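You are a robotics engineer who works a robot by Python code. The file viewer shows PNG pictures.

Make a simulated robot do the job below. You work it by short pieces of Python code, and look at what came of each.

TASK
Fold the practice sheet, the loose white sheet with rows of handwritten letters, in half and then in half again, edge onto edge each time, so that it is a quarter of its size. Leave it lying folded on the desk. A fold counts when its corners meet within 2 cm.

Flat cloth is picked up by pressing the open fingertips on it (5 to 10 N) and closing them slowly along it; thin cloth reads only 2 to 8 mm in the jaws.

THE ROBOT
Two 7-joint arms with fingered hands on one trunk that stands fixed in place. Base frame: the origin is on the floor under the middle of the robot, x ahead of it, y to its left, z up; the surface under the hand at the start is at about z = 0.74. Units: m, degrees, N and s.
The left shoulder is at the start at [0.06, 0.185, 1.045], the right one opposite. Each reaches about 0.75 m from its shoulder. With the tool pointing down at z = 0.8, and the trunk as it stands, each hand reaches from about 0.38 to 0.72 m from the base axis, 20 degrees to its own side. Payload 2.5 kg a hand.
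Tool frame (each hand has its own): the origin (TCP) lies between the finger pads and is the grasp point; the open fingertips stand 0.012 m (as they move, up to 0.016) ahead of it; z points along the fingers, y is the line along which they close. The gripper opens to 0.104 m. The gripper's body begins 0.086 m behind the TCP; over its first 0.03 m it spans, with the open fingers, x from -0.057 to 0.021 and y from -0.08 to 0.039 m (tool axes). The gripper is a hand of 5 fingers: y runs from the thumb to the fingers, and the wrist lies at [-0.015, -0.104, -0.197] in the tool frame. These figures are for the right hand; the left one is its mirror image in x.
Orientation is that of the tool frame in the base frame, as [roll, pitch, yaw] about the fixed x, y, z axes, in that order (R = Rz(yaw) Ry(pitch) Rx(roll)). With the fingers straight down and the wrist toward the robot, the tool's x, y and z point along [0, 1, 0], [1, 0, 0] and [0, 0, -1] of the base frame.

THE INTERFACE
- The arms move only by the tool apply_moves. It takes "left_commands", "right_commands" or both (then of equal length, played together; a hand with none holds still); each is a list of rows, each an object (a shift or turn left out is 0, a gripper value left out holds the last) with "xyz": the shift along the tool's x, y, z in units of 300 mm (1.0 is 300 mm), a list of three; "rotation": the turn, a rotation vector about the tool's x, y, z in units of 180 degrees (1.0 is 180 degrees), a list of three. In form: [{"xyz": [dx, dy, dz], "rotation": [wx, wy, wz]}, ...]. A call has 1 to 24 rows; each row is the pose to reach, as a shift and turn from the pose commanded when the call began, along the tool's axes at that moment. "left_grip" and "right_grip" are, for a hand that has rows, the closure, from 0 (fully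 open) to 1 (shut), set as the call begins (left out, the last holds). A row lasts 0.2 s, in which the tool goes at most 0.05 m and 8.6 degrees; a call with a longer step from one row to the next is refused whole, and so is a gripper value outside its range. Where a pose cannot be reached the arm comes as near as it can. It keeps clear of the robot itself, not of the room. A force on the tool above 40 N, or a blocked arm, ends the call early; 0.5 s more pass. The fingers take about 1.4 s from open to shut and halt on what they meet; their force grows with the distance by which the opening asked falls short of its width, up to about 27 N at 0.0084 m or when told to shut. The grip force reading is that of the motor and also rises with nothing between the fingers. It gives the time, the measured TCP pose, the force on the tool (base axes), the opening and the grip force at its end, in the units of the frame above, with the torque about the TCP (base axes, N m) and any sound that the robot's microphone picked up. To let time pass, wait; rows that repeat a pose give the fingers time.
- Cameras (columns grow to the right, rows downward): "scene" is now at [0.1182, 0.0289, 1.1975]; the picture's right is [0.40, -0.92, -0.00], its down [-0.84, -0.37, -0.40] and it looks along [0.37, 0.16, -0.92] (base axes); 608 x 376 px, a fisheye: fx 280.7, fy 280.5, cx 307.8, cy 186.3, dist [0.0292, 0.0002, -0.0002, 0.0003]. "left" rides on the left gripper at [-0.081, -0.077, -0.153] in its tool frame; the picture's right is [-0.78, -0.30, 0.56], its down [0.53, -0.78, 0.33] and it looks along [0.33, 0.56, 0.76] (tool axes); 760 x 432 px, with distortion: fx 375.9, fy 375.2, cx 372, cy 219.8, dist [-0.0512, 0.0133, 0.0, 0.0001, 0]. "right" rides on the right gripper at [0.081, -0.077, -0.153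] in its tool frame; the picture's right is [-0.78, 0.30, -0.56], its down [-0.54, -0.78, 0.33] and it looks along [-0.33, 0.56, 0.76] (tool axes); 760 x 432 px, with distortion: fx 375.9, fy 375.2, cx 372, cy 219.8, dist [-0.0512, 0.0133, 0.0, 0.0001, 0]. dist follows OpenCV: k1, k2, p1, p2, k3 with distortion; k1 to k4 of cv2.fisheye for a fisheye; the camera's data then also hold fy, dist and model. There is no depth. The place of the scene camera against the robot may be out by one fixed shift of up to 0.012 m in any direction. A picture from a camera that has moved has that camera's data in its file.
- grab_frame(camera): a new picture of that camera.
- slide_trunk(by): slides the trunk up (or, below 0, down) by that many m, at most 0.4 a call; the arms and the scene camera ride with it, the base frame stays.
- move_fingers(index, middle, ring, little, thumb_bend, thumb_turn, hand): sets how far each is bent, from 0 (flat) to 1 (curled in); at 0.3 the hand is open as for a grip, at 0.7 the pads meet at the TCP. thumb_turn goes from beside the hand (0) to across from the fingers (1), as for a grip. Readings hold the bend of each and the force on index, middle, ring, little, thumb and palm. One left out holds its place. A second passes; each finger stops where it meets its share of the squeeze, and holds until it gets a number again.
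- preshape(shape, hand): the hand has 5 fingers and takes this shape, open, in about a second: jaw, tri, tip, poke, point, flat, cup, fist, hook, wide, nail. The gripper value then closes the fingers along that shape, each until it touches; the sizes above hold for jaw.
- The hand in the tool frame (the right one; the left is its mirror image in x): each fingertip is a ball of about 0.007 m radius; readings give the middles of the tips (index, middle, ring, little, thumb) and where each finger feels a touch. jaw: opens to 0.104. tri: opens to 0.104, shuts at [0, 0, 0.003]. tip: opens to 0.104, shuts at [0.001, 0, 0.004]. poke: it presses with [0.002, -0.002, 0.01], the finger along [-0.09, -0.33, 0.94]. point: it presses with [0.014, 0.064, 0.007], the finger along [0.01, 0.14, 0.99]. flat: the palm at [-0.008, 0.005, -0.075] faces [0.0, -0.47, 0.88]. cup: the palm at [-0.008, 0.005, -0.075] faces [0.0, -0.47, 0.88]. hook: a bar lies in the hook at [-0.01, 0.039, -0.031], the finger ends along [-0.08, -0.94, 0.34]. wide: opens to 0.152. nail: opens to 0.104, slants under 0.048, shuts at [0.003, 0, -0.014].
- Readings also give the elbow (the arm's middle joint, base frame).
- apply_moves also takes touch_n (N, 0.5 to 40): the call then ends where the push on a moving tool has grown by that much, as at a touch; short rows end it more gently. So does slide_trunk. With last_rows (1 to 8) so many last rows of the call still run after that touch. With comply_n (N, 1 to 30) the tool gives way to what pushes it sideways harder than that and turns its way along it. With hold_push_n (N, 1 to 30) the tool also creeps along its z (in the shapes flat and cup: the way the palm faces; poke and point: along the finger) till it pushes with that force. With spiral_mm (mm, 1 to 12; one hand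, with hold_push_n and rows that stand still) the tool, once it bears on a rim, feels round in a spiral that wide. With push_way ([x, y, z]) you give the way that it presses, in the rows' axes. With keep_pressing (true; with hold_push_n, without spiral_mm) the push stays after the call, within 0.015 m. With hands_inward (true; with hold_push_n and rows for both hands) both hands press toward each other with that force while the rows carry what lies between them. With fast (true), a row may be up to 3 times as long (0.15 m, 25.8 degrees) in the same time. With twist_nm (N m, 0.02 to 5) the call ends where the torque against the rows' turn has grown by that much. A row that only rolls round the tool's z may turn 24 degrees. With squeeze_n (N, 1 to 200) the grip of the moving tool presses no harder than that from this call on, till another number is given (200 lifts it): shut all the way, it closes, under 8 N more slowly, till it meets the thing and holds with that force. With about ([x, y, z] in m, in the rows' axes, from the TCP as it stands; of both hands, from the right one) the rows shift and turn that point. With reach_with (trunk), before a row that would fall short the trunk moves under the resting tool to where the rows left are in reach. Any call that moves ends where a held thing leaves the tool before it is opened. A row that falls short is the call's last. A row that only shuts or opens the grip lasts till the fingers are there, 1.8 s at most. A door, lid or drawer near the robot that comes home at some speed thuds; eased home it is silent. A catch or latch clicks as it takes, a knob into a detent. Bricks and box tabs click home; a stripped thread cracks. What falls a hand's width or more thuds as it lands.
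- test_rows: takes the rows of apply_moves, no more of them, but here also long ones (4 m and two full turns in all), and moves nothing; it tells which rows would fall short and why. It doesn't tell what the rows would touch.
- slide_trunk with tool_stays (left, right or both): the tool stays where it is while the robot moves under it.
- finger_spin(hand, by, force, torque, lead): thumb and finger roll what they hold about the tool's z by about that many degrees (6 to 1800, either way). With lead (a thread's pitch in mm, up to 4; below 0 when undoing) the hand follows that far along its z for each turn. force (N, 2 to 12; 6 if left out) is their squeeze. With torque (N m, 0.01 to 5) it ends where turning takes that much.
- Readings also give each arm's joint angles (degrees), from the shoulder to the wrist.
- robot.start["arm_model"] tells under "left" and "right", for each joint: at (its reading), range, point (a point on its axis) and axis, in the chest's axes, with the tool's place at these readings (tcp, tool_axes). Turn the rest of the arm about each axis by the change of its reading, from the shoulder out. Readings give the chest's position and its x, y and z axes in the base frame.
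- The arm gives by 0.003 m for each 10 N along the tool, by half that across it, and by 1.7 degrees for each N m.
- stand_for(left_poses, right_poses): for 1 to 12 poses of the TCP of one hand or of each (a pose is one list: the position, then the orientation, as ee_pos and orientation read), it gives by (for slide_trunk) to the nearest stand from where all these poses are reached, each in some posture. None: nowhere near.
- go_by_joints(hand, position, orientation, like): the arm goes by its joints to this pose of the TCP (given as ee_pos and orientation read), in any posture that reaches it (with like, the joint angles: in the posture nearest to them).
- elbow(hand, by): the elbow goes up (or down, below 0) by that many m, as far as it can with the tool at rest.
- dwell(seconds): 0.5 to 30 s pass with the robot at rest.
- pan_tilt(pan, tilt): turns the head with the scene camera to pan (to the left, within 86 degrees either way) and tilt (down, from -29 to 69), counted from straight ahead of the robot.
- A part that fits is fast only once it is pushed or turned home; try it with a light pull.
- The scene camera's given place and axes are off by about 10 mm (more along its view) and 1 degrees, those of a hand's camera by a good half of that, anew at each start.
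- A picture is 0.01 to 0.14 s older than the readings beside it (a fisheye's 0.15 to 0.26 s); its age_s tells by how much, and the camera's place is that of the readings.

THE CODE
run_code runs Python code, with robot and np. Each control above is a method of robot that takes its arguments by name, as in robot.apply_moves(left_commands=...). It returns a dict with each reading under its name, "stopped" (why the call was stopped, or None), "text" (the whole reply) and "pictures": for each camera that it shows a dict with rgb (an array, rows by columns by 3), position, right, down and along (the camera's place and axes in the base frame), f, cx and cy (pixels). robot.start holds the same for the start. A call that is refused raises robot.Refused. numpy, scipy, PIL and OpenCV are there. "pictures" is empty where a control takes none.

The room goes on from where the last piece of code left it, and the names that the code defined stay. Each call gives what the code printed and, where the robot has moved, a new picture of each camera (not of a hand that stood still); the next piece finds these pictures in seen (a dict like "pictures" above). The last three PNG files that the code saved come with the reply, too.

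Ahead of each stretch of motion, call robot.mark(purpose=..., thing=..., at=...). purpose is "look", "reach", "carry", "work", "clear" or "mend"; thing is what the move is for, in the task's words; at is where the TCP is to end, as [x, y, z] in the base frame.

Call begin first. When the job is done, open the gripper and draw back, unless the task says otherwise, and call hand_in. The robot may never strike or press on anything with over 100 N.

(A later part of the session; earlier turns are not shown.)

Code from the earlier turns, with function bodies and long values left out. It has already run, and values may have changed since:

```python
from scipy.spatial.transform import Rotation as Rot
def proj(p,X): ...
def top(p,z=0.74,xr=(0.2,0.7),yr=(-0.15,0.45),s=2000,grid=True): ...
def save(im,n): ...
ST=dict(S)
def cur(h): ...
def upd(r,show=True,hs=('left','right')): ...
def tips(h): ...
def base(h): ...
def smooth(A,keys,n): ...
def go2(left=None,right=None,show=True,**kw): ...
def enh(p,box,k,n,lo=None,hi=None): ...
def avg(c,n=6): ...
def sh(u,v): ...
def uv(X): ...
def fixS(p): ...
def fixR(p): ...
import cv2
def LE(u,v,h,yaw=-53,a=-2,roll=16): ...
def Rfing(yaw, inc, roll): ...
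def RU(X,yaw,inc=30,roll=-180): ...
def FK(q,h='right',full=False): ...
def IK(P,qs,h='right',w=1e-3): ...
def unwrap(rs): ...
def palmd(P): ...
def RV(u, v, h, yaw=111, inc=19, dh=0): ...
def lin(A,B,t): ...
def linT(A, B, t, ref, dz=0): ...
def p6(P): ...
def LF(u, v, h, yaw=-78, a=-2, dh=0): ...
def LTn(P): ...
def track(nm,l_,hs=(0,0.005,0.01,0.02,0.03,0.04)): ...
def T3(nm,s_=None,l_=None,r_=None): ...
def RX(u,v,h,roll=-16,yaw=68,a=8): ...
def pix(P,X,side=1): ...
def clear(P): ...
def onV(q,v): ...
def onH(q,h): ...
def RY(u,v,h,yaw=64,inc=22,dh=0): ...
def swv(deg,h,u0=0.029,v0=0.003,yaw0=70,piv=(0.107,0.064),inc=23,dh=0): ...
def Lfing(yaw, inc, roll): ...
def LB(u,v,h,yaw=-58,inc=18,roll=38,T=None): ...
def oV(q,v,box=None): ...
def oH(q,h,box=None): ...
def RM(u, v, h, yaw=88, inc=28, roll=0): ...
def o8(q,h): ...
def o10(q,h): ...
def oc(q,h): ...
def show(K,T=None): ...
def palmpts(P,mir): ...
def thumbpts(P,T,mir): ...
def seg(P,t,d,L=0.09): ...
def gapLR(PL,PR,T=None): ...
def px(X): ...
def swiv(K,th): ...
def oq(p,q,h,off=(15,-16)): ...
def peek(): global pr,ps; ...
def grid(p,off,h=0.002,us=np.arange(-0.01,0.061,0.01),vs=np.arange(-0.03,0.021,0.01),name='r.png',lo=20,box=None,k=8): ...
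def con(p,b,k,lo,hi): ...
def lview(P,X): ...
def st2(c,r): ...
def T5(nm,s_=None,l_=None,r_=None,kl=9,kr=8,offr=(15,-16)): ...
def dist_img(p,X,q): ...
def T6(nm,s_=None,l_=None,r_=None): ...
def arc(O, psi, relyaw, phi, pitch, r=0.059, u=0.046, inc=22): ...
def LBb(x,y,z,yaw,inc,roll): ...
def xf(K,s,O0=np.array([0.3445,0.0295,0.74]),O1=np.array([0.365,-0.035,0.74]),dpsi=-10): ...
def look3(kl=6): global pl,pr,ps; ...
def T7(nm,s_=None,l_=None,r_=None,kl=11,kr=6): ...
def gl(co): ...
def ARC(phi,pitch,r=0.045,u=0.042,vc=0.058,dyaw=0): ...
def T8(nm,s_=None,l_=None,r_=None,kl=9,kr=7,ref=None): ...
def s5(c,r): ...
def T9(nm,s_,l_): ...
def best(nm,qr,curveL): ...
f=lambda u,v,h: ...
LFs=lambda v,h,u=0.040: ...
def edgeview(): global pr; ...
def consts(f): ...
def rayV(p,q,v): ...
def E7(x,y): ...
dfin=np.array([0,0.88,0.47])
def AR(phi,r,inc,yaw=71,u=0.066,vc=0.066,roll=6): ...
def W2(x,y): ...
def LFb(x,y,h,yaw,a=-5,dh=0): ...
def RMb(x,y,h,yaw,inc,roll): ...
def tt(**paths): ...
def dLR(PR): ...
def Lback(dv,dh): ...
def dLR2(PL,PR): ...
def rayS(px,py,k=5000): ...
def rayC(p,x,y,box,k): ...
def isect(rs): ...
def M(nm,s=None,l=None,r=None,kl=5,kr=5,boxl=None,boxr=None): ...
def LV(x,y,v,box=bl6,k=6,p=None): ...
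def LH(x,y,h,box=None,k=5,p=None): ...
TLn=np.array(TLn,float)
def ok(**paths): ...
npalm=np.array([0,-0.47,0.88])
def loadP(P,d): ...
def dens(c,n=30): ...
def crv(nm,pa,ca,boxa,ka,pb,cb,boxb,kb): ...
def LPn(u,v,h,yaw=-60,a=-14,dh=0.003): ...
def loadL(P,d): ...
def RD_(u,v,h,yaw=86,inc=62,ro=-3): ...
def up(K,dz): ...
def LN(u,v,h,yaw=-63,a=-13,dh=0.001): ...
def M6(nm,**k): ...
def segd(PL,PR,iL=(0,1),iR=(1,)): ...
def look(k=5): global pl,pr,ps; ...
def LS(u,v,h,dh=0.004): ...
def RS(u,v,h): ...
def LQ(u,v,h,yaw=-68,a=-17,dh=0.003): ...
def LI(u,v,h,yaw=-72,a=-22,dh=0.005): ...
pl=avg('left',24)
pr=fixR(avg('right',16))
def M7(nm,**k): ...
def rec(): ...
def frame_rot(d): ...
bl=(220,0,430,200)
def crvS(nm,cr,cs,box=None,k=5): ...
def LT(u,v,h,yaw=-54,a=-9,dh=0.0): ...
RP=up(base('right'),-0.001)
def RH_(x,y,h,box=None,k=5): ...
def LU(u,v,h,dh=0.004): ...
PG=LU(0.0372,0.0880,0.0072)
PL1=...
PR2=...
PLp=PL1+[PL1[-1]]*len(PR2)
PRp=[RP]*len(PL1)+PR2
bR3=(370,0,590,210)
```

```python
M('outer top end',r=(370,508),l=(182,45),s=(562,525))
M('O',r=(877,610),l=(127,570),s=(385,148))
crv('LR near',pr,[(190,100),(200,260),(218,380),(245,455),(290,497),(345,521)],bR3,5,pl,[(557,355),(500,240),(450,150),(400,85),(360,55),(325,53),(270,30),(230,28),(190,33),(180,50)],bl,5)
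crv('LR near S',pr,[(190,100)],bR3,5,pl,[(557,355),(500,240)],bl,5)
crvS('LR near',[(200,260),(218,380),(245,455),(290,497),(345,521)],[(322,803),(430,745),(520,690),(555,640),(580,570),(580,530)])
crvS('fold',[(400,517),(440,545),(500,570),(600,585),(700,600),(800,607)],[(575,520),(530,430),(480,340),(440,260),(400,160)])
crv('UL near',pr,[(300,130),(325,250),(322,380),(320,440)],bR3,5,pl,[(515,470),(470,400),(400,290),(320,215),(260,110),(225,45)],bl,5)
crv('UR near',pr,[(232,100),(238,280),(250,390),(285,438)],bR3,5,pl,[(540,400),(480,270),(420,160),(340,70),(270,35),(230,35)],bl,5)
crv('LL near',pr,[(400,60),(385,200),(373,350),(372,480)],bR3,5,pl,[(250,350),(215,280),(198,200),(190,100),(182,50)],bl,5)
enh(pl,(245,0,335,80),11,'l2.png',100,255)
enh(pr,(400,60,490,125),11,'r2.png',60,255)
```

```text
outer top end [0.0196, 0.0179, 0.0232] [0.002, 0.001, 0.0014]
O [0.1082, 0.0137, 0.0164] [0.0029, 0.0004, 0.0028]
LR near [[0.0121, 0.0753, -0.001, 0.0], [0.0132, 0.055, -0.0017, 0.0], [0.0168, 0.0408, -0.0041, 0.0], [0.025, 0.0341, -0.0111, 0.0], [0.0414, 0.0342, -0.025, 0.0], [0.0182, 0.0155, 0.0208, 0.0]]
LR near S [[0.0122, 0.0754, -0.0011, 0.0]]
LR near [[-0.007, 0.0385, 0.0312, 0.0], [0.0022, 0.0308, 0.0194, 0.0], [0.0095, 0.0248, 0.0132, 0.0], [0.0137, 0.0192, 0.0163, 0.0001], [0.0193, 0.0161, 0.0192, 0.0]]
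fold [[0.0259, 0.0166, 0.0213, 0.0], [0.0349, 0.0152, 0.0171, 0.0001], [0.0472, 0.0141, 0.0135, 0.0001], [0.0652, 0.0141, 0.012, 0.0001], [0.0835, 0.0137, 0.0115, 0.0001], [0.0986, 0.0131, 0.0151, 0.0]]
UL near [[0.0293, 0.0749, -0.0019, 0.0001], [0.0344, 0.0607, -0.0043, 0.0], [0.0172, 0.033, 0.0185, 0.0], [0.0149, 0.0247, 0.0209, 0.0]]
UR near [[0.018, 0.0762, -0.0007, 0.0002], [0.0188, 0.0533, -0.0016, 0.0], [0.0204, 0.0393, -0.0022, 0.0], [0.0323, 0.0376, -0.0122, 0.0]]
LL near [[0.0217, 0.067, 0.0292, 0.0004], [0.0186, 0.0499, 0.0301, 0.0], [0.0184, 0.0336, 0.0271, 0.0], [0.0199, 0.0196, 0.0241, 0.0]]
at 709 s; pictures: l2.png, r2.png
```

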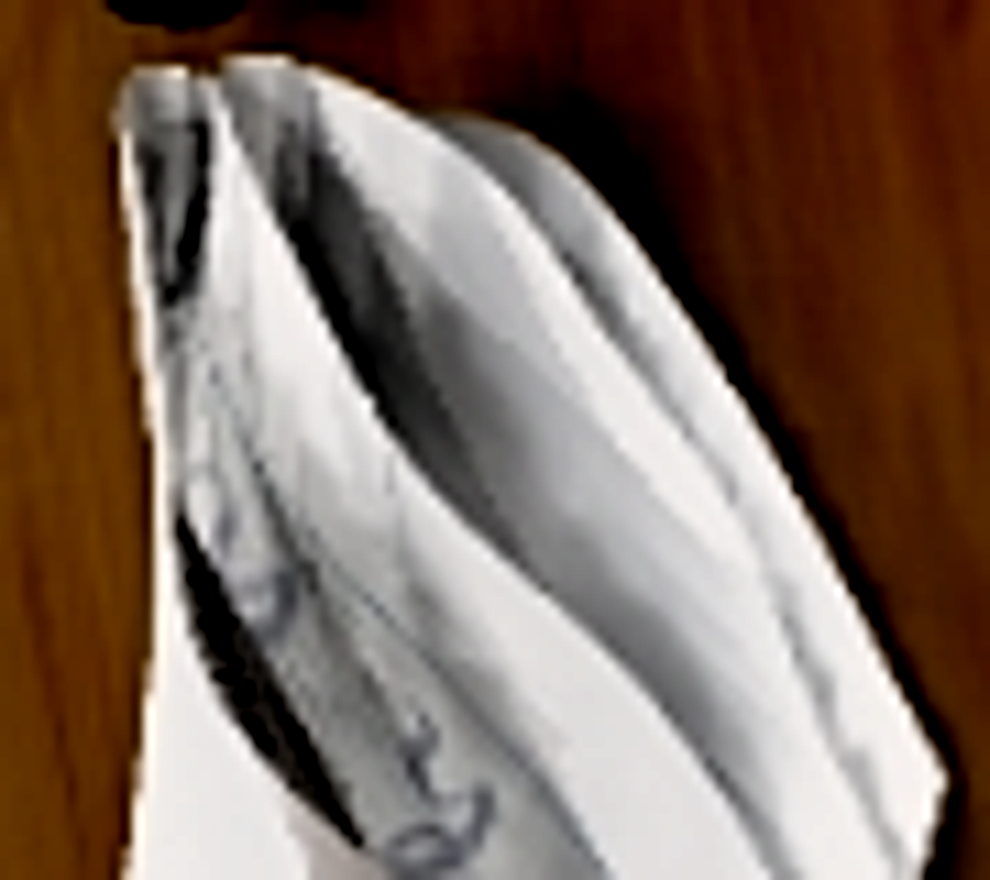

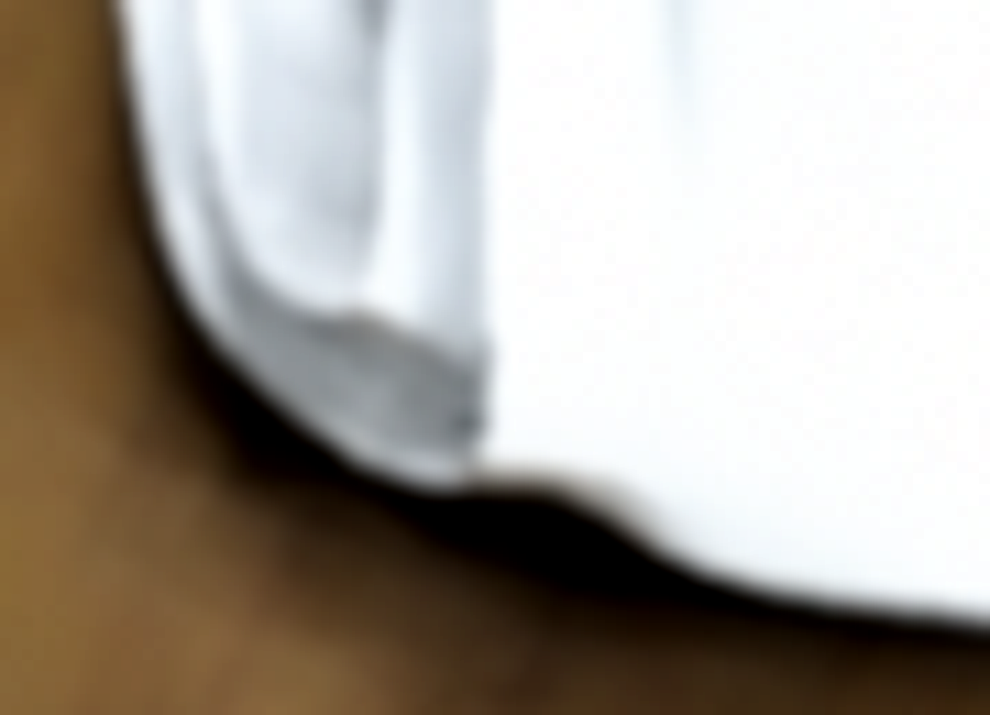

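```python
import inspect
look()
```

```text
R [[0.0261, -0.016, 0.0123]] L [[0.0383, 0.0884, 0.0074], [0.0634, 0.0865, 0.0096]]
at 709 s; pictures: r.png, s.png, l.png
```

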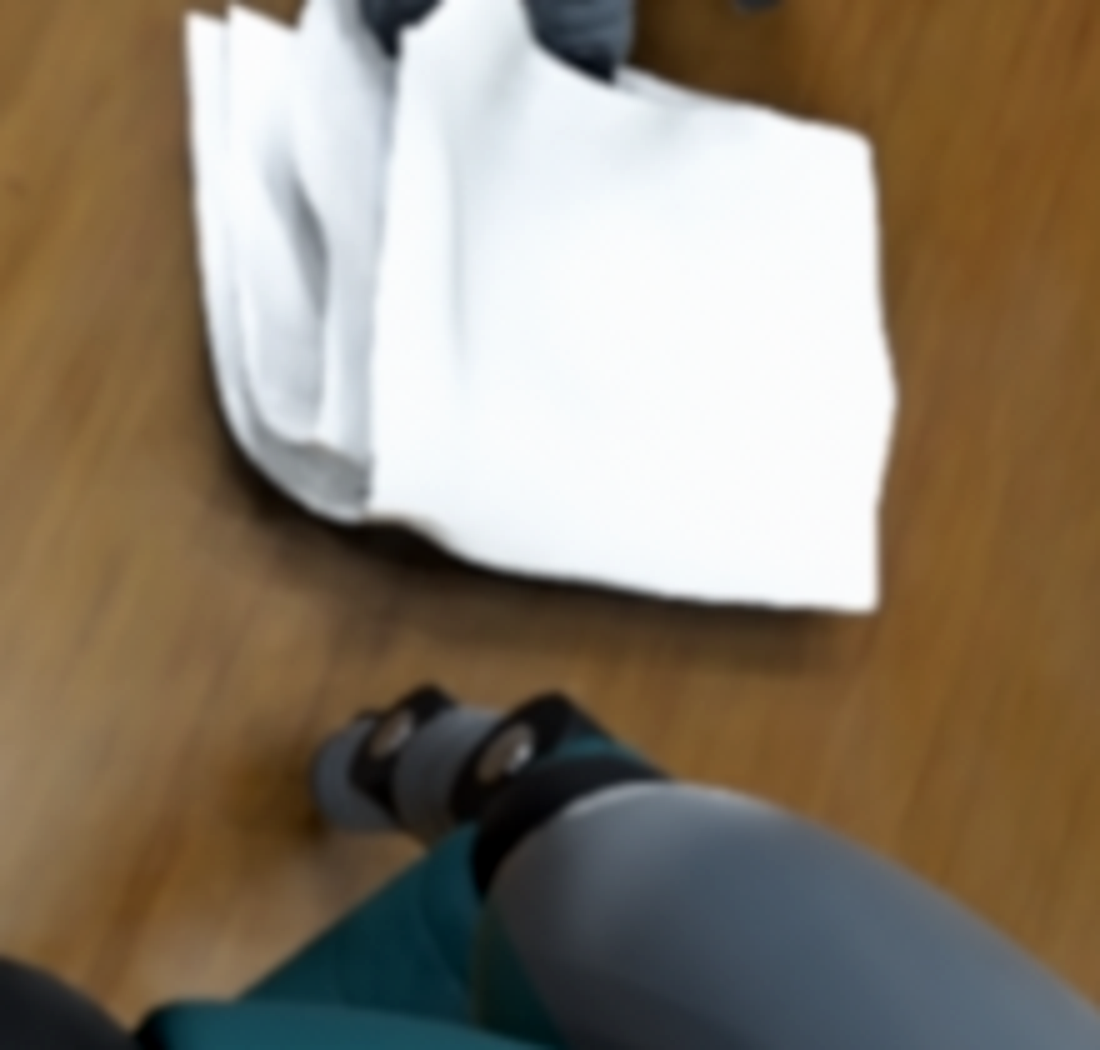

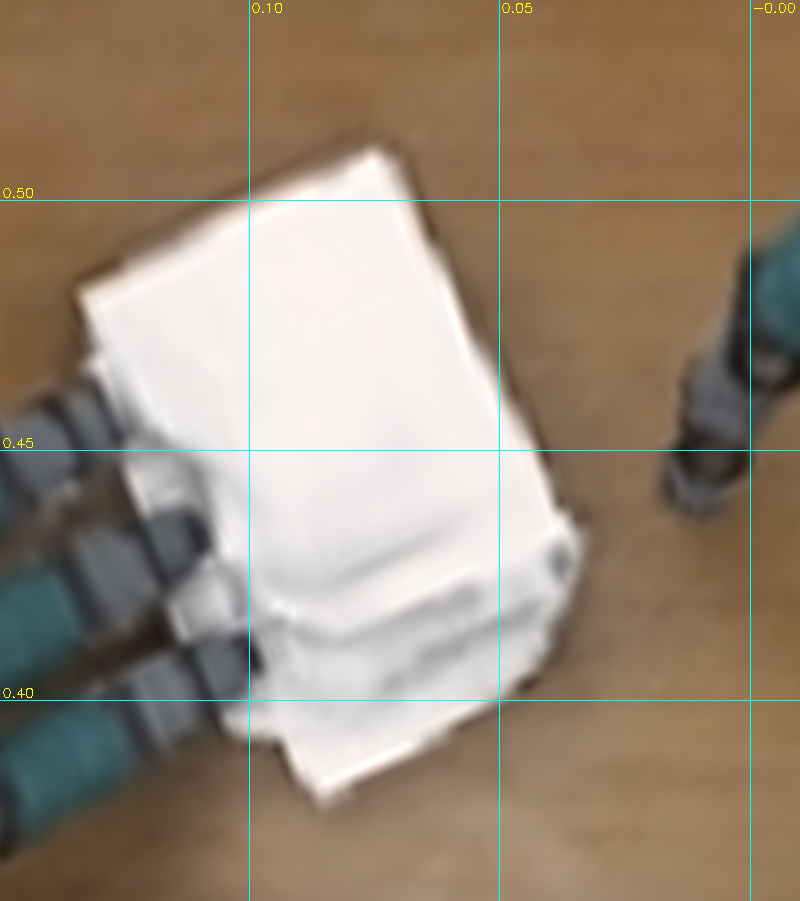

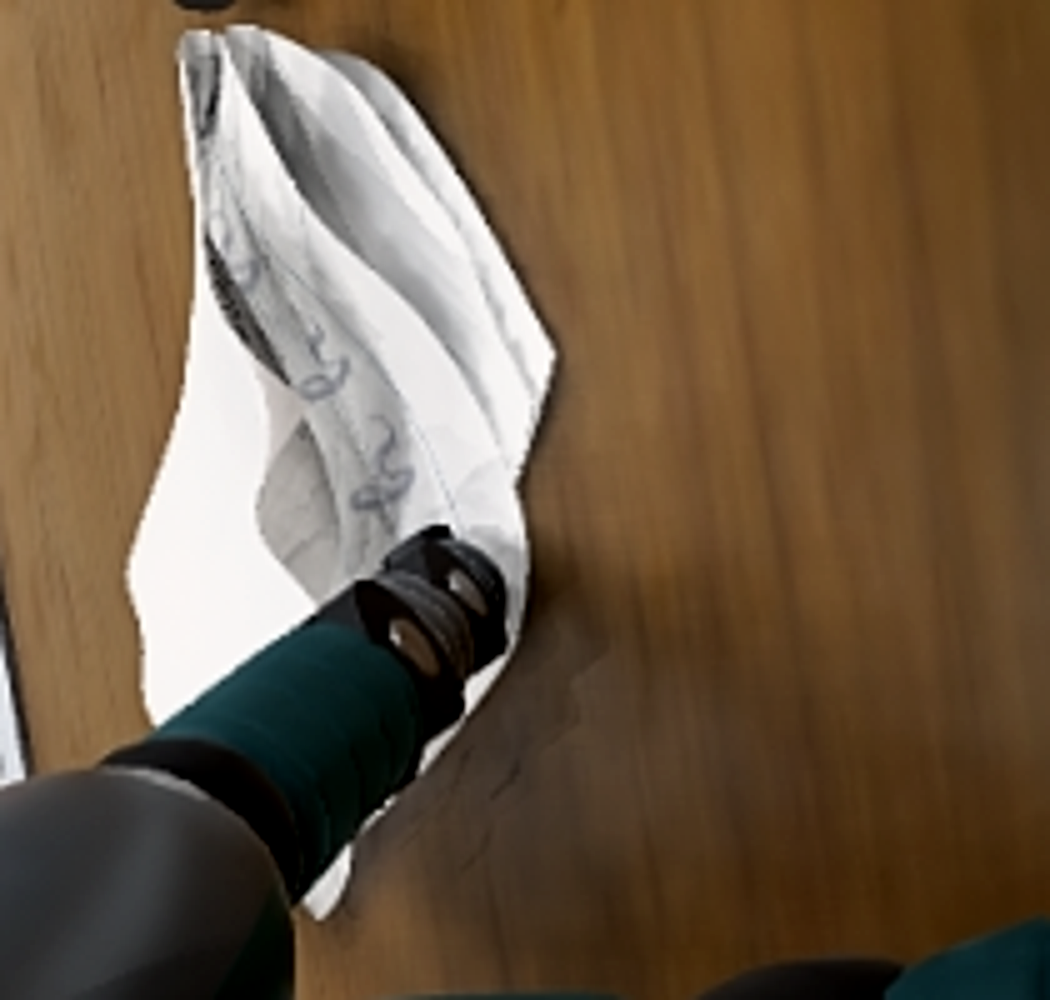

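```python
pl2=avg('left',16)
enh(pl2,(255,60,345,150),11,'l.png',120,250)
ps2=fixS(avg('scene',24))
im=top(ps2,0.745,(0.37,0.45),(0.05,0.13),12000,grid=False).astype(float)
save(np.clip((im-130)/(250-130)*255,0,255).astype(np.uint8),'s.png')
pr2=fixR(avg('right',12))
enh(pr2,(395,0,505,115),9,'r.png',150,255)
print(uv(pl2['position']),uv(pr2['position']),uv(ps2['position']))
print(ST['left_finger forces'],ST['left_wrist_force'])
show(cur('left'),TLn); show(cur('right'))
```

```text
[[-0.1117  0.2279  0.1003]] [[-0.1141 -0.0493  0.2059]] [[-0.2548  0.1523  0.4666]]
[0.2, 0.0, 0.0, 0.1, 0.0, 0.1] [0.5, 0.4, 2.4]
[[0.0386, 0.0911, 0.0051], [0.0638, 0.0869, 0.0091], [0.0783, 0.0928, 0.0271], [0.0862, 0.1123, 0.0534], [-0.0948, 0.2136, 0.0263]]
[[0.0027, -0.0093, 0.0197], [0.0261, -0.0159, 0.0112], [0.0395, -0.0326, 0.0192], [0.0508, -0.0526, 0.0417], [-0.1324, -0.0326, 0.1347]]
at 709 s; pictures: l.png, s.png, r.png
```

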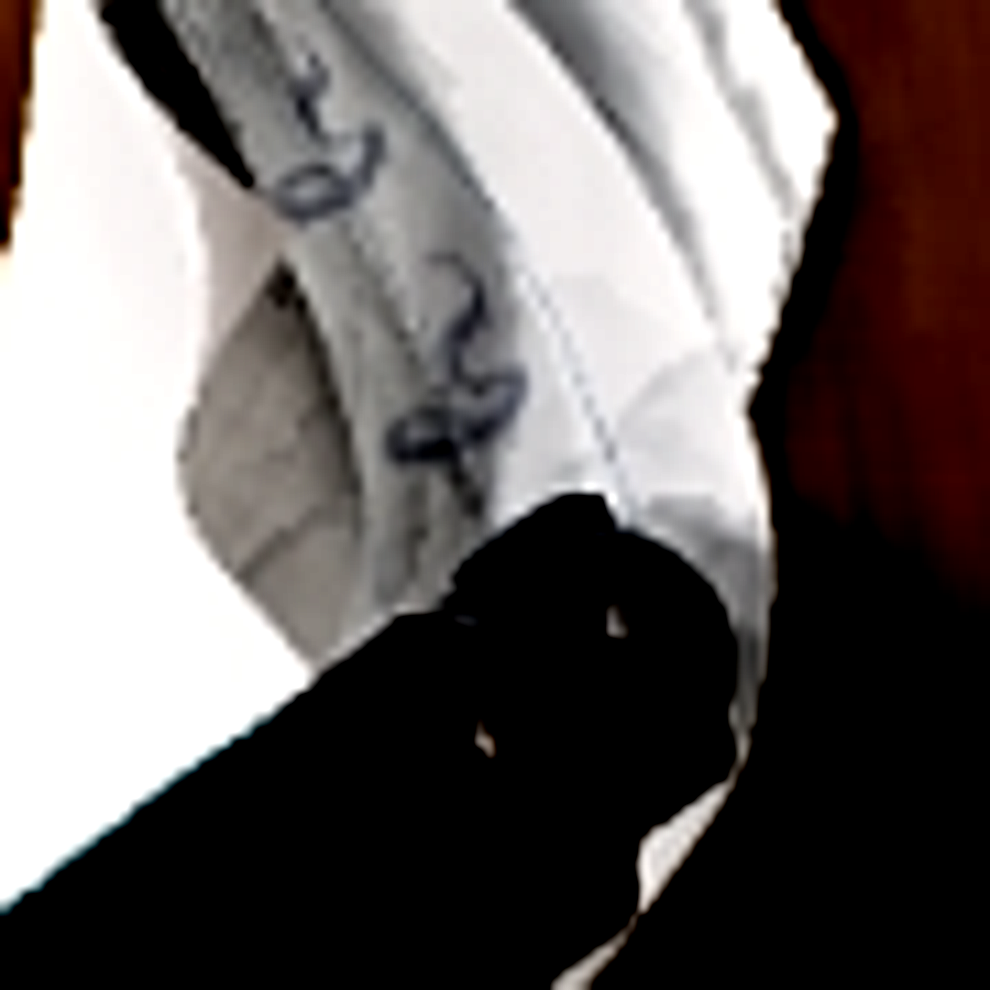

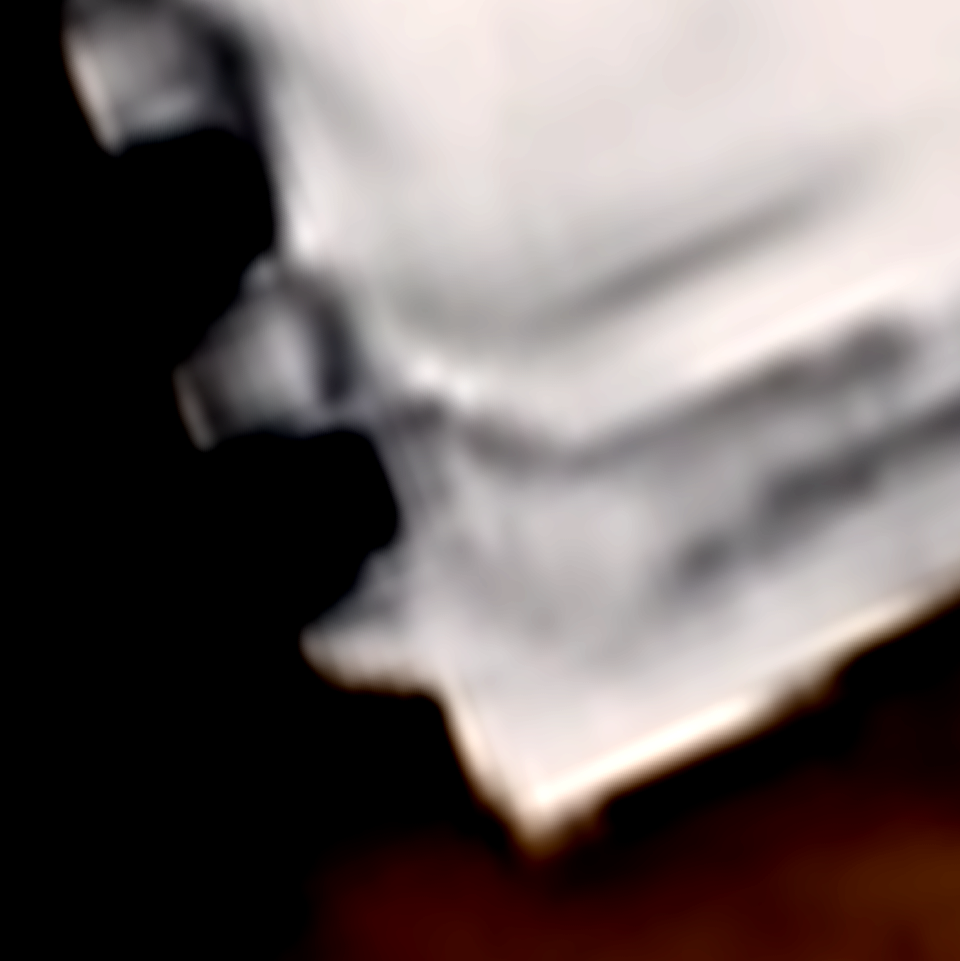

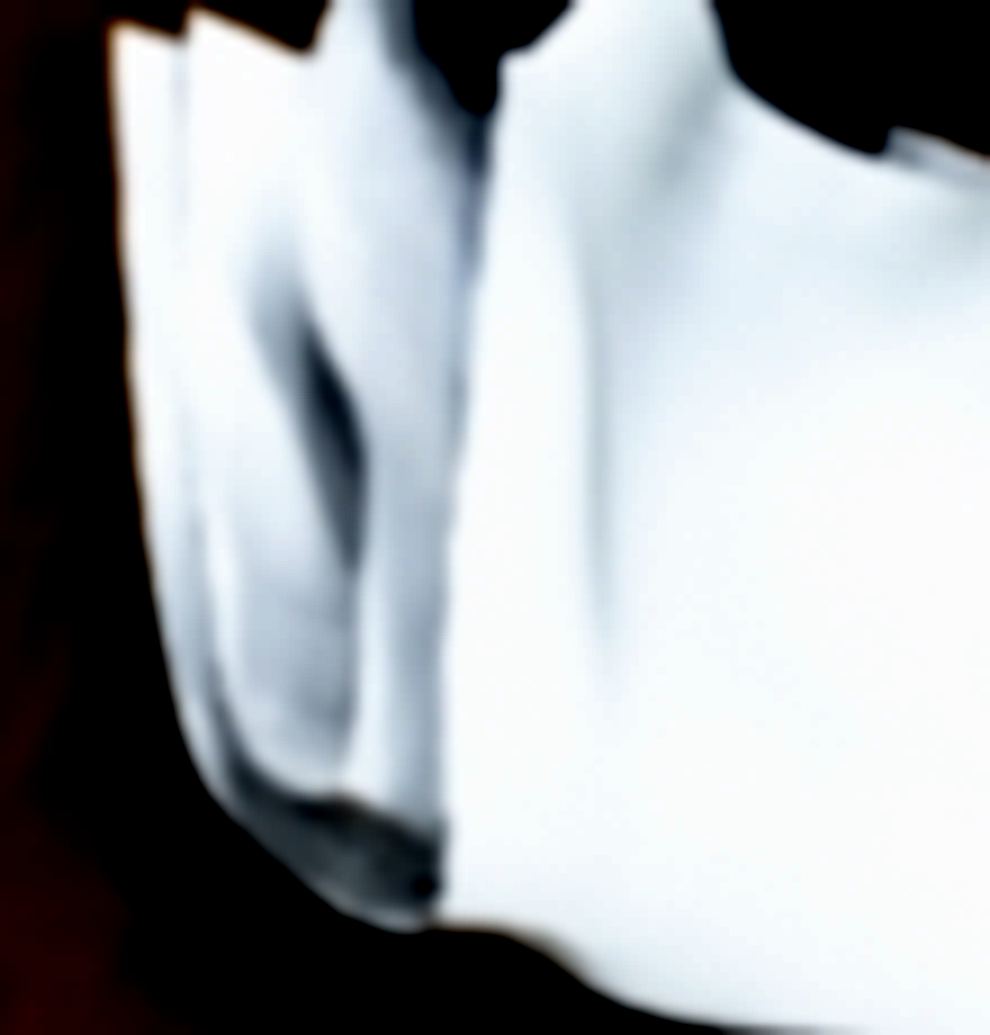

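```python
bR9=(395,0,505,115); bL11=(255,60,345,150)
LLl=[(182,40),(186,90),(190,130),(197,185),(203,225),(215,275),(235,320),(255,348),(275,372),(295,392),(305,405)]
crv('LL near',pr2,[(503,55),(492,150),(478,280),(460,430),(447,600),(443,780),(440,900)],bR9,9,pl,LLl,bl,5)
ULl=[(228,35),(245,70),(262,110),(285,170),(320,225),(370,270),(415,315),(455,365),(490,425),(512,475),(524,520),(527,570),(520,620)]
crv('UL near',pr2,[(330,5),(312,55),(305,150),(308,280),(345,360),(368,450),(358,600),(350,750)],bR9,9,pl,ULl,bl,5)
URl=[(262,30),(300,48),(340,80),(385,135),(430,205),(470,280),(500,340),(535,398)]
crv('UR near',pr2,[(192,10),(186,150),(184,300),(188,450),(200,600),(225,710),(270,775),(320,795)],bR9,9,pl,URl,bl,5)
LRl=[(320,52),(355,55),(385,72),(440,160),(500,260),(555,352)]
crv('LR near',pr2,[(112,22),(118,200),(128,400),(145,570),(180,720),(230,810)],bR9,9,pl,LRl,bl,5)
for nm,q in dict(V=(290,235),A=(170,135),ridge=(210,260),B=(185,420),E1=(180,480),E2=(230,570),E3=(315,680)).items():
    print(nm,[LH(*q,h,bL11,11,pl2) for h in (0.012,0.018,0.024,0.03)])
```

```text
LL near [[0.0221, 0.0706, 0.0281, 0.0013], [0.0244, 0.0667, 0.0256, 0.0001], [0.0193, 0.055, 0.0304, 0.0], [0.0182, 0.0455, 0.0295, 0.0], [0.018, 0.0352, 0.0278, 0.0], [0.019, 0.0246, 0.0254, 0.0], [0.0196, 0.0173, 0.0238, 0.0]]
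UL near [[0.0286, 0.0897, 0.0022, 0.0], [0.0273, 0.0861, 0.0015, 0.0], [0.0271, 0.0796, 0.0005, 0.0], [0.0273, 0.0703, 0.0001, 0.0], [0.0332, 0.0673, -0.0042, 0.0], [0.0369, 0.0622, -0.0068, 0.0], [0.0179, 0.0388, 0.0183, 0.0], [0.0163, 0.0283, 0.0191, 0.0]]
UR near [[0.0128, 0.0835, 0.0056, 0.0016], [0.0166, 0.0774, 0.0008, 0.0001], [0.0144, 0.065, 0.0036, 0.0], [0.0135, 0.0537, 0.0049, 0.0], [0.0053, 0.0369, 0.0187, 0.0], [0.0092, 0.0314, 0.0151, 0.0], [0.0106, 0.0262, 0.0182, 0.0], [0.0354, 0.0376, -0.0125, 0.0]]
LR near [[0.0074, 0.0823, 0.0044, 0.0013], [0.012, 0.0737, -0.0007, 0.0], [0.0104, 0.0578, 0.0023, 0.0], [0.0108, 0.0455, 0.0031, 0.0], [0.0082, 0.032, 0.0111, 0.0], [0.0251, 0.0342, -0.0092, 0.0]]
V [[0.0445, 0.0487, 0.012], [0.0339, 0.0609, 0.018], [0.0233, 0.073, 0.024], [0.0127, 0.0852, 0.03]]
A [[0.0535, 0.0303, 0.012], [0.0423, 0.0437, 0.018], [0.0311, 0.0571, 0.024], [0.0198, 0.0706, 0.03]]
ridge [[0.0545, 0.0397, 0.012], [0.0432, 0.0525, 0.018], [0.0319, 0.0653, 0.024], [0.0206, 0.0781, 0.03]]
B [[0.0649, 0.042, 0.012], [0.0529, 0.0546, 0.018], [0.0409, 0.0673, 0.024], [0.0289, 0.0799, 0.03]]
E1 [[0.0684, 0.0434, 0.012], [0.0562, 0.056, 0.018], [0.0439, 0.0685, 0.024], [0.0317, 0.081, 0.03]]
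E2 [[0.0663, 0.0529, 0.012], [0.0542, 0.0648, 0.018], [0.0421, 0.0767, 0.024], [0.0301, 0.0886, 0.03]]
E3 [[0.0611, 0.0666, 0.012], [0.0493, 0.0776, 0.018], [0.0376, 0.0886, 0.024], [0.0259, 0.0995, 0.03]]
at 709 s; pictures: none, as the robot has not moved
```

```python
def P3(u,v,h): return np.r_[sh(u,v),0.74+h]
def pj(p,U,box,k):
    q=proj(p,np.array([P3(*U)]))[0]; return np.round([(q[0]-box[0]+0.5)*k,(q[1]-box[1]+0.5)*k],0)
for q in [(100,20),(130,70),(160,112),(180,135),(220,165),(260,195),(290,230),(250,300),(200,385),(180,450)]:
    out=[]
    for r_ in [(503,55),(530,48),(560,20),(575,5),(497,100),(492,150)]:
        X,e=isect([rayC(pl2,*q,bL11,11),rayC(pr2,*r_,bR9,9)]); out.append((np.ravel(uv(X))*1000).round(0).astype(int).tolist()+[round(float(e[0])*1000,1)])
    print(q,out)
enh(pr2,(430,0,490,40),16,'r.png',60,255)
enh(pl2,(258,62,298,122),16,'l.png',110,245)
```

```text
(100, 20) [[18, 67, 34, 1.3], [18, 67, 34, 2.1], [19, 68, 35, 3.2], [19, 68, 36, 3.7], [19, 65, 33, 0.7], [20, 63, 31, 0.1]]
(130, 70) [[19, 68, 32, 1.1], [20, 68, 33, 1.9], [20, 69, 34, 3.0], [20, 69, 34, 3.5], [20, 66, 31, 0.5], [21, 64, 30, 0.1]]
(160, 112) [[21, 69, 31, 1.0], [21, 69, 31, 1.8], [22, 70, 32, 2.9], [22, 70, 33, 3.4], [22, 67, 30, 0.4], [23, 65, 28, 0.2]]
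(180, 135) [[21, 70, 30, 1.0], [22, 70, 30, 1.8], [22, 71, 31, 2.9], [22, 71, 32, 3.5], [22, 68, 29, 0.4], [24, 66, 27, 0.3]]
(220, 165) [[22, 71, 28, 1.2], [23, 71, 28, 2.1], [23, 72, 30, 3.2], [23, 72, 30, 3.7], [23, 69, 27, 0.6], [25, 67, 25, 0.0]]
(260, 195) [[23, 72, 26, 1.5], [24, 72, 27, 2.3], [24, 73, 28, 3.4], [24, 73, 28, 4.0], [24, 70, 25, 0.9], [26, 68, 24, 0.2]]
(290, 230) [[25, 73, 25, 1.5], [25, 73, 25, 2.3], [26, 74, 26, 3.5], [26, 74, 27, 4.0], [26, 71, 24, 0.9], [27, 69, 22, 0.2]]
(250, 300) [[26, 74, 25, 0.4], [27, 74, 26, 0.5], [27, 75, 27, 1.6], [28, 75, 27, 2.2], [28, 72, 24, 1.0], [29, 70, 23, 1.7]]
(200, 385) [[29, 75, 26, 2.7], [29, 75, 26, 1.8], [30, 76, 27, 0.7], [30, 76, 28, 0.1], [30, 73, 25, 3.4], [31, 71, 23, 4.0]]
(180, 450) [[30, 76, 26, 4.1], [31, 76, 26, 3.3], [32, 77, 27, 2.1], [32, 78, 28, 1.5], [32, 74, 25, 4.8], [33, 72, 23, 5.5]]
at 709 s; pictures: r.png, l.png
```

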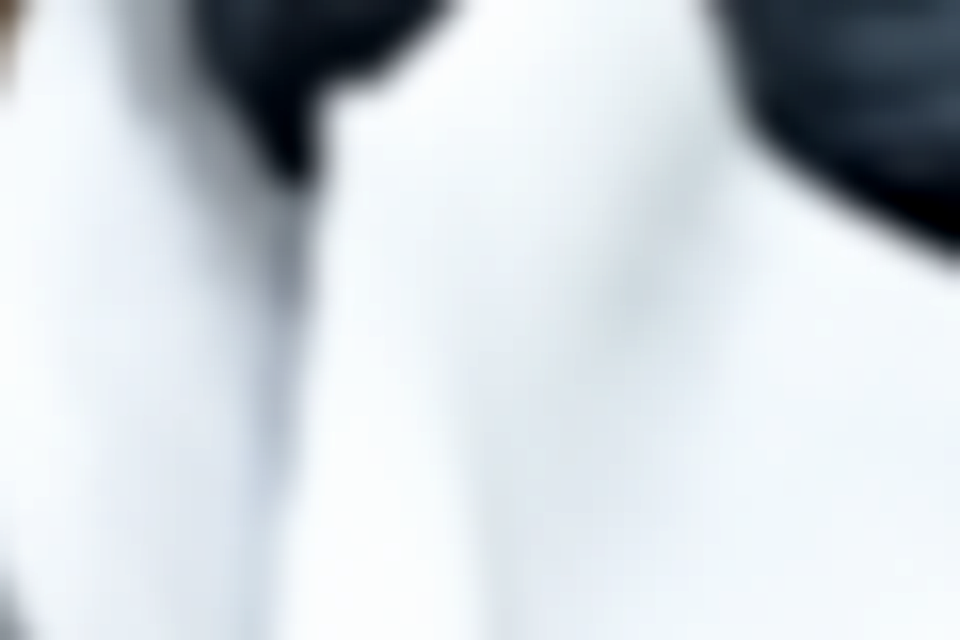

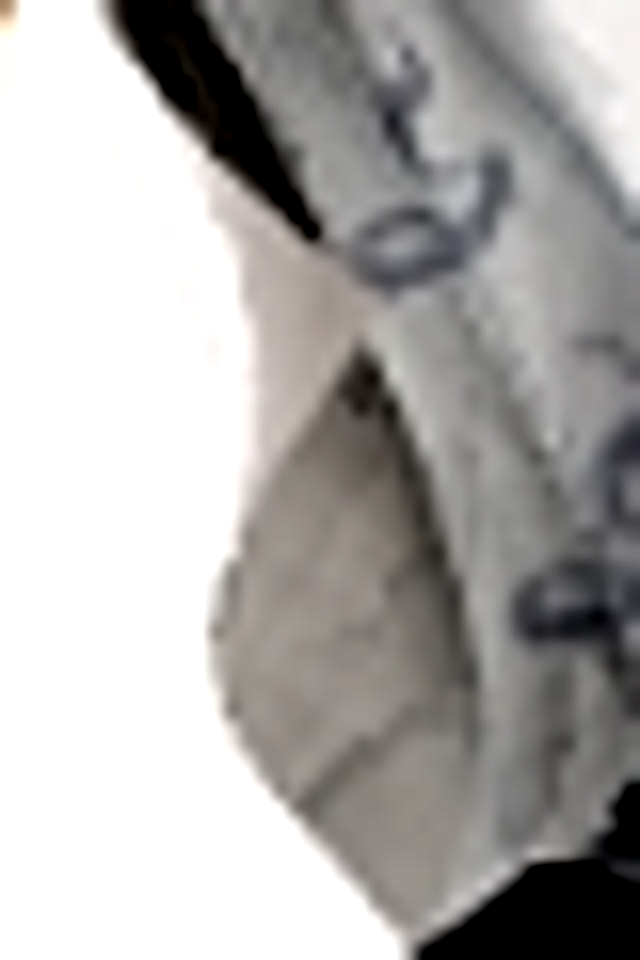

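```python
def RP(u,v,h,psi=45,th=42,ro=0):
    a=np.array([np.cos(np.radians(psi)),np.sin(np.radians(psi)),0]);t=np.radians(th);Z=np.array([0,0,1.])
    z=np.cos(t)*a-np.sin(t)*Z; y=np.sin(t)*a+np.cos(t)*Z; x=np.cross(y,z)
    R=np.c_[x,y,z]@Rot.from_euler('z',ro,degrees=True).as_matrix()
    return (P3(u,v,h),R)
print({k:ST[k] for k in ST if k.startswith('right')})
print(cur('right')[1].round(2), dfin, npalm)
for psi in (27,45,60,75):
    for th in (35,45):
        K=RP(0.03,0.065,0.028,psi,th)
        print(psi,th,tt(right=[up(base('right'),0.04),K])[:230])
```

```text
{'right_ee_pos': [0.4209, -0.0879, 0.7785], 'right_orientation': [-156.7, 1.0, 172.8], 'right_wrist_force': [0.3, 0.3, 0.5], 'right_wrist_torque': [-0.02, 0.02, 0.03], 'right_width': 0.0993, 'right_grip_force': 0.1, 'right_shape': 'fingers', 'right_bend': [0.95, 0.04, 0.95, 0.95, 0.05, 0.02], 'right_finger forces': [0.0, 0.1, 0.0, 0.1, 0.1, 0.0], 'right_fingertips': [[0.0049, -0.0116, -0.049], [-0.0115, 0.1011, -0.0148], [-0.0239, -0.0147, -0.0535], [-0.0379, -0.0151, -0.0586], [0.1074, -0.0434, -0.0881]], 'right_joint angles': [67.5, 32.7, -70.4, 96.9, -103.7, 85.7, 156.9], 'right_elbow': [0.2794, -0.3129, 0.9681], 'right_mean force': [0.04, -0.68, 3.49], "right joints allow a turn about the tool's z of": [10.0, -110.0], 'right_still pressing with': 9, 'right_touch': [None, [-0.0158, 0.0871, -0.042], None, None, None]}
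[[-0.99  0.12 -0.03]
 [ 0.13  0.91 -0.39]
 [-0.02 -0.4  -0.92]] [0.   0.88 0.47] [ 0.   -0.47  0.88]
27 35 every row is in reach
27 45 right hand would fall short: row 2 (row 2: joint 5, 7 at its end (1 is at the shoulder); short by 0.054 m and 26.0 degrees; another posture of the arm reaches the last pose; with reach_with the robot 
45 35 every row is in reach
45 45 every row is in reach
60 35 every row is in reach
60 45 every row is in reach
75 35 every row is in reach
75 45 every row is in reach
at 709 s; pictures: scene
```

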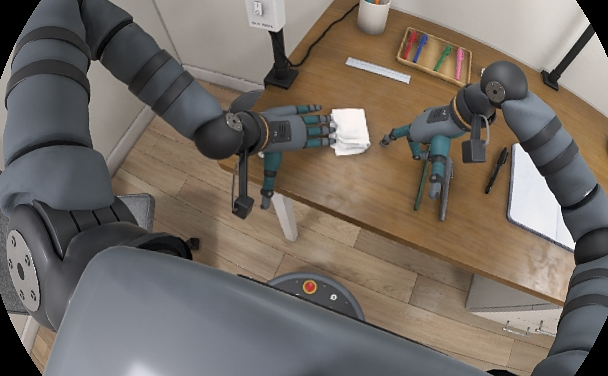

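```python
Kpre=RP(-0.012,0.055,0.04,45,45)
Kmid=(np.array([0.385,-0.035,0.84]),RP(0,0,0,62,82)[1])
path=smooth(base('right'),[(base('right')[0]+[-0.008,0.008,0.03],RP(0,0,0,76,104)[1]),Kmid],8)
ok(right=path)
robot.mark(purpose='mend',thing='bent-under tip of the practice sheet',at=np.round(Kpre[0],3).tolist())
go2(right=path)
r=upd(robot.preshape(shape='tip',hand='right'),hs=['right'])
print(ST['right_fingertips'],ST['right_bend'])
path=smooth(base('right'),[RP(-0.02,0.035,0.065,50,56),Kpre],10)
print(tt(right=path))
```

```text
stopped: None t 711.2 chest [0.0035, -0.0003, 1.0546]
right [0.3852, -0.0352, 0.8392] [172.0, -0.7, 151.8] F [0.1, -0.7, -0.5] w 0.0993 g 0.0 ff [0.0, 0.1, 0.0, 0.0, 0.1, 0.0] q [30.9, 26.9, -24.4, 124.9, -120.6, 89.1, 172.5]
stopped: None t 712.1 chest [0.0035, -0.0003, 1.0546]
right [0.3851, -0.0355, 0.8397] [172.1, -0.6, 151.9] F [0.3, -0.1, 0.2] w 0.0982 g 0.1 ff [0.0, 0.1, 0.0, 0.0, 0.0, 0.1] q [31.1, 26.8, -24.7, 124.9, -120.5, 89.2, 172.7]
[[0.0006, 0.0569, 0.0032], [-0.0083, -0.0032, -0.0427], [-0.0257, -0.0083, -0.0547], [-0.0371, -0.0085, -0.0609], [0.006, -0.0609, 0.0009]] [0.32, 0.9, 0.95, 0.96, 0.27, 0.92]
every row is in reach
at 712 s; pictures: scene, right
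```

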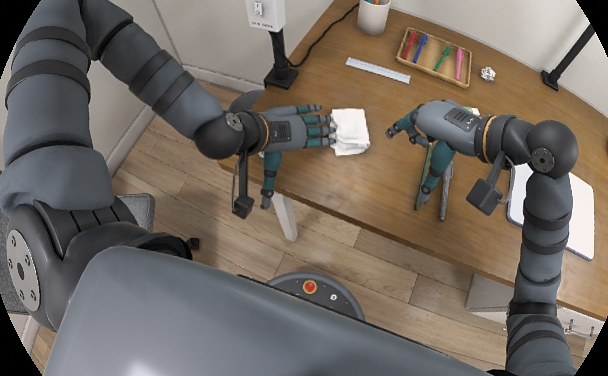

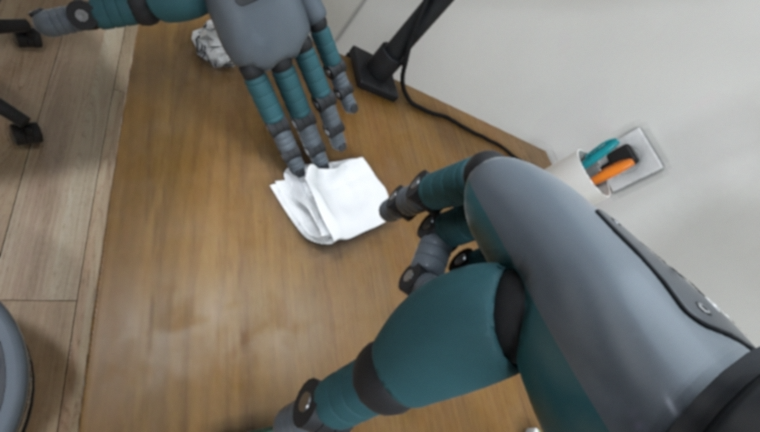

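```python
Kpre=RP(-0.012,0.055,0.048,45,45)
path=smooth(base('right'),[RP(-0.02,0.03,0.075,52,60),Kpre],10)
ok(right=path)
go2(right=path,right_grip=0.8)
print(ST['right_fingertips'],ST['right_bend'],uv(tips('right')).round(4).tolist())
pr=fixR(avg('right',6)); save(cv2.resize(pr['rgb'],None,fx=1.6,fy=1.6,interpolation=cv2.INTER_CUBIC),'r.png')
pl=avg('left',6); save(cv2.resize(pl['rgb'],None,fx=1.6,fy=1.6,interpolation=cv2.INTER_CUBIC),'l.png')
print(uv(pr['position']))
```

```text
stopped: None t 714.6 chest [0.0028, 0.0006, 1.0519]
right [0.3782, 0.0551, 0.7886] [135.2, -0.6, 134.7] F [-1.0, 0.4, -1.1] w 0.0191 g 0.1 ff [0.0, 0.1, 0.1, 0.0, 0.1, 0.1] q [-14.2, 7.4, -23.8, 125.6, -142.4, 33.8, 145.9]
[[-0.0001, 0.0162, 0.0038], [-0.0088, -0.0032, -0.0469], [-0.025, -0.0072, -0.0553], [-0.0353, -0.0075, -0.0623], [0.0001, -0.0185, 0.003]] [0.62, 0.93, 0.95, 0.96, 0.63, 1.0] [[0.0017, 0.0602, 0.0573], [-0.0429, 0.037, 0.0795], [-0.0464, 0.0189, 0.0825], [-0.0482, 0.0074, 0.0871], [-0.0225, 0.0531, 0.0334]]
[[-0.1923  0.0847  0.104 ]]
at 715 s; pictures: scene, right, r.png, l.png
```

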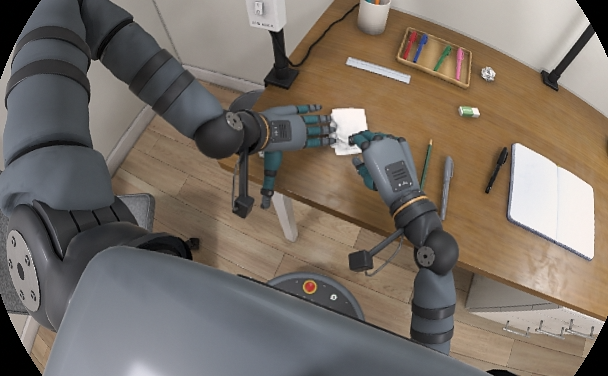

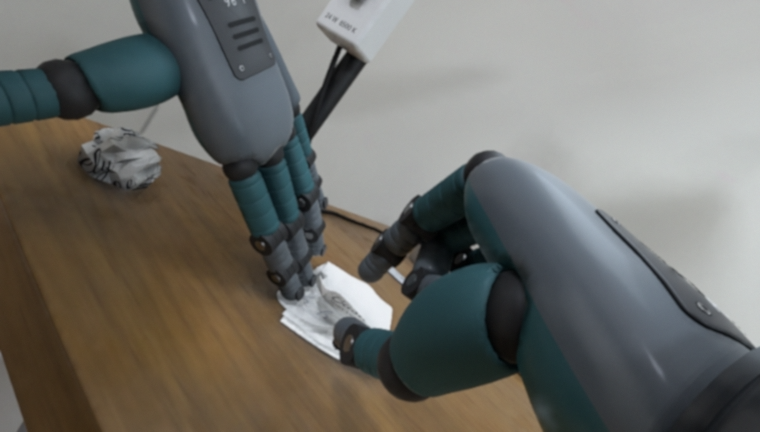

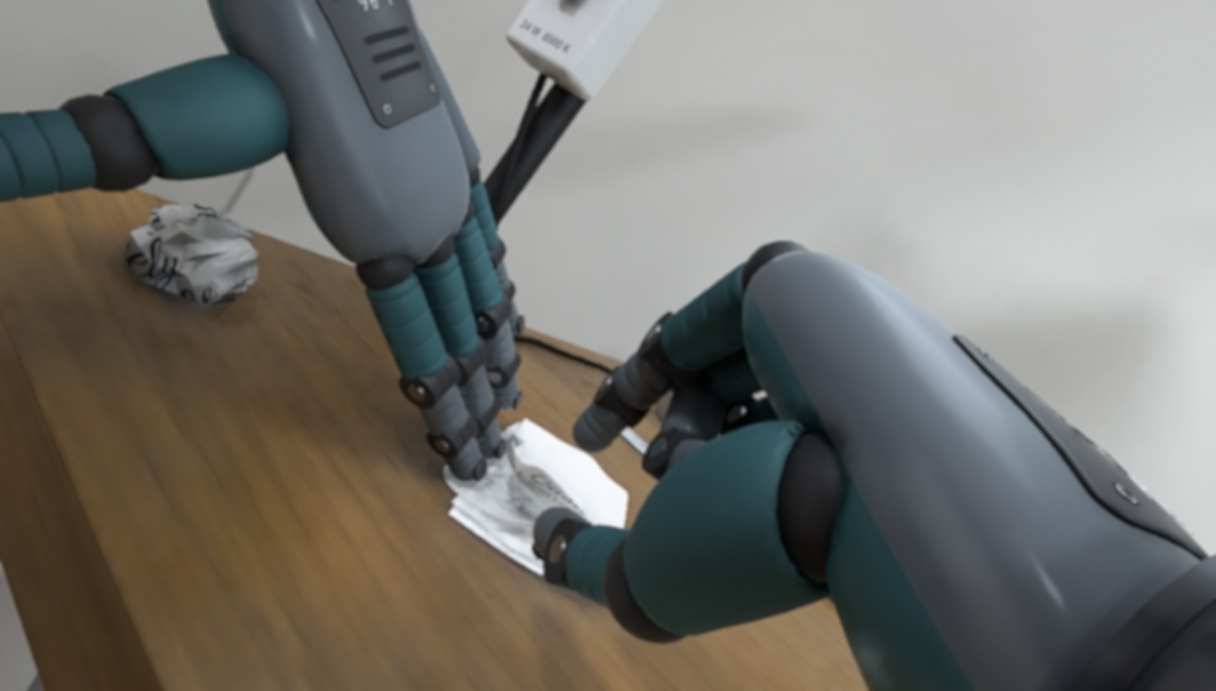

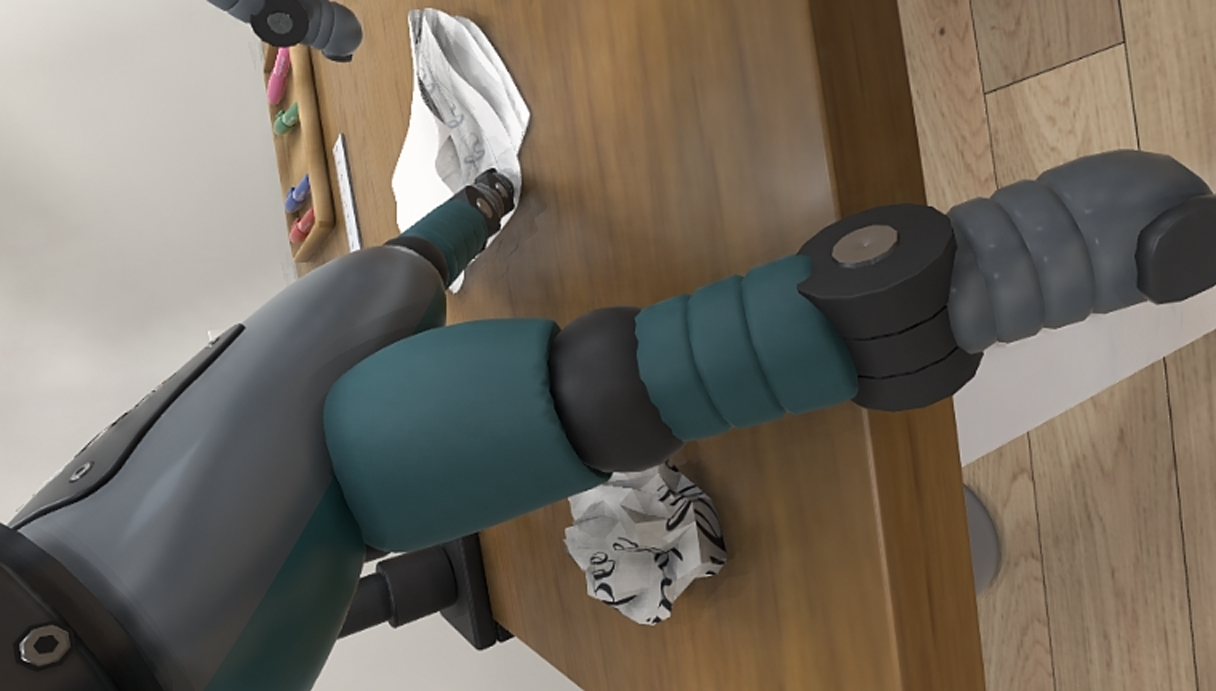

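```python
pr=fixR(avg('right',14)); bR4=(270,250,400,370)
enh(pr,bR4,8,'r.png',60,255)
pl=avg('left',8); enh(pl,bl,5,'l.png',40,255)
for nm,U in dict(V=(0.025,0.073,0.025),V2=(0.0286,0.067,0.021),A=(0.018,0.063,0.031),LR=(0.007,0.082,0.004),Lidx=(0.0383,0.0884,0.0074),thumb=uv(tips('right')[4])[0],idx=uv(tips('right')[0])[0]).items(): print(nm,pj(pr,U,bR4,8),pj(pl,U,bl,5))
```

```text
V [435. 309.] [294. 416.]
V2 [476. 380.] [307. 405.]
A [577. 357.] [227. 294.]
LR [120. 537.] [550. 353.]
Lidx [184. 311.] [455. 609.]
thumb [652. 640.] [ 257. -148.]
idx [813. 161.] [-28. 106.]
at 715 s; pictures: r.png, l.png
```

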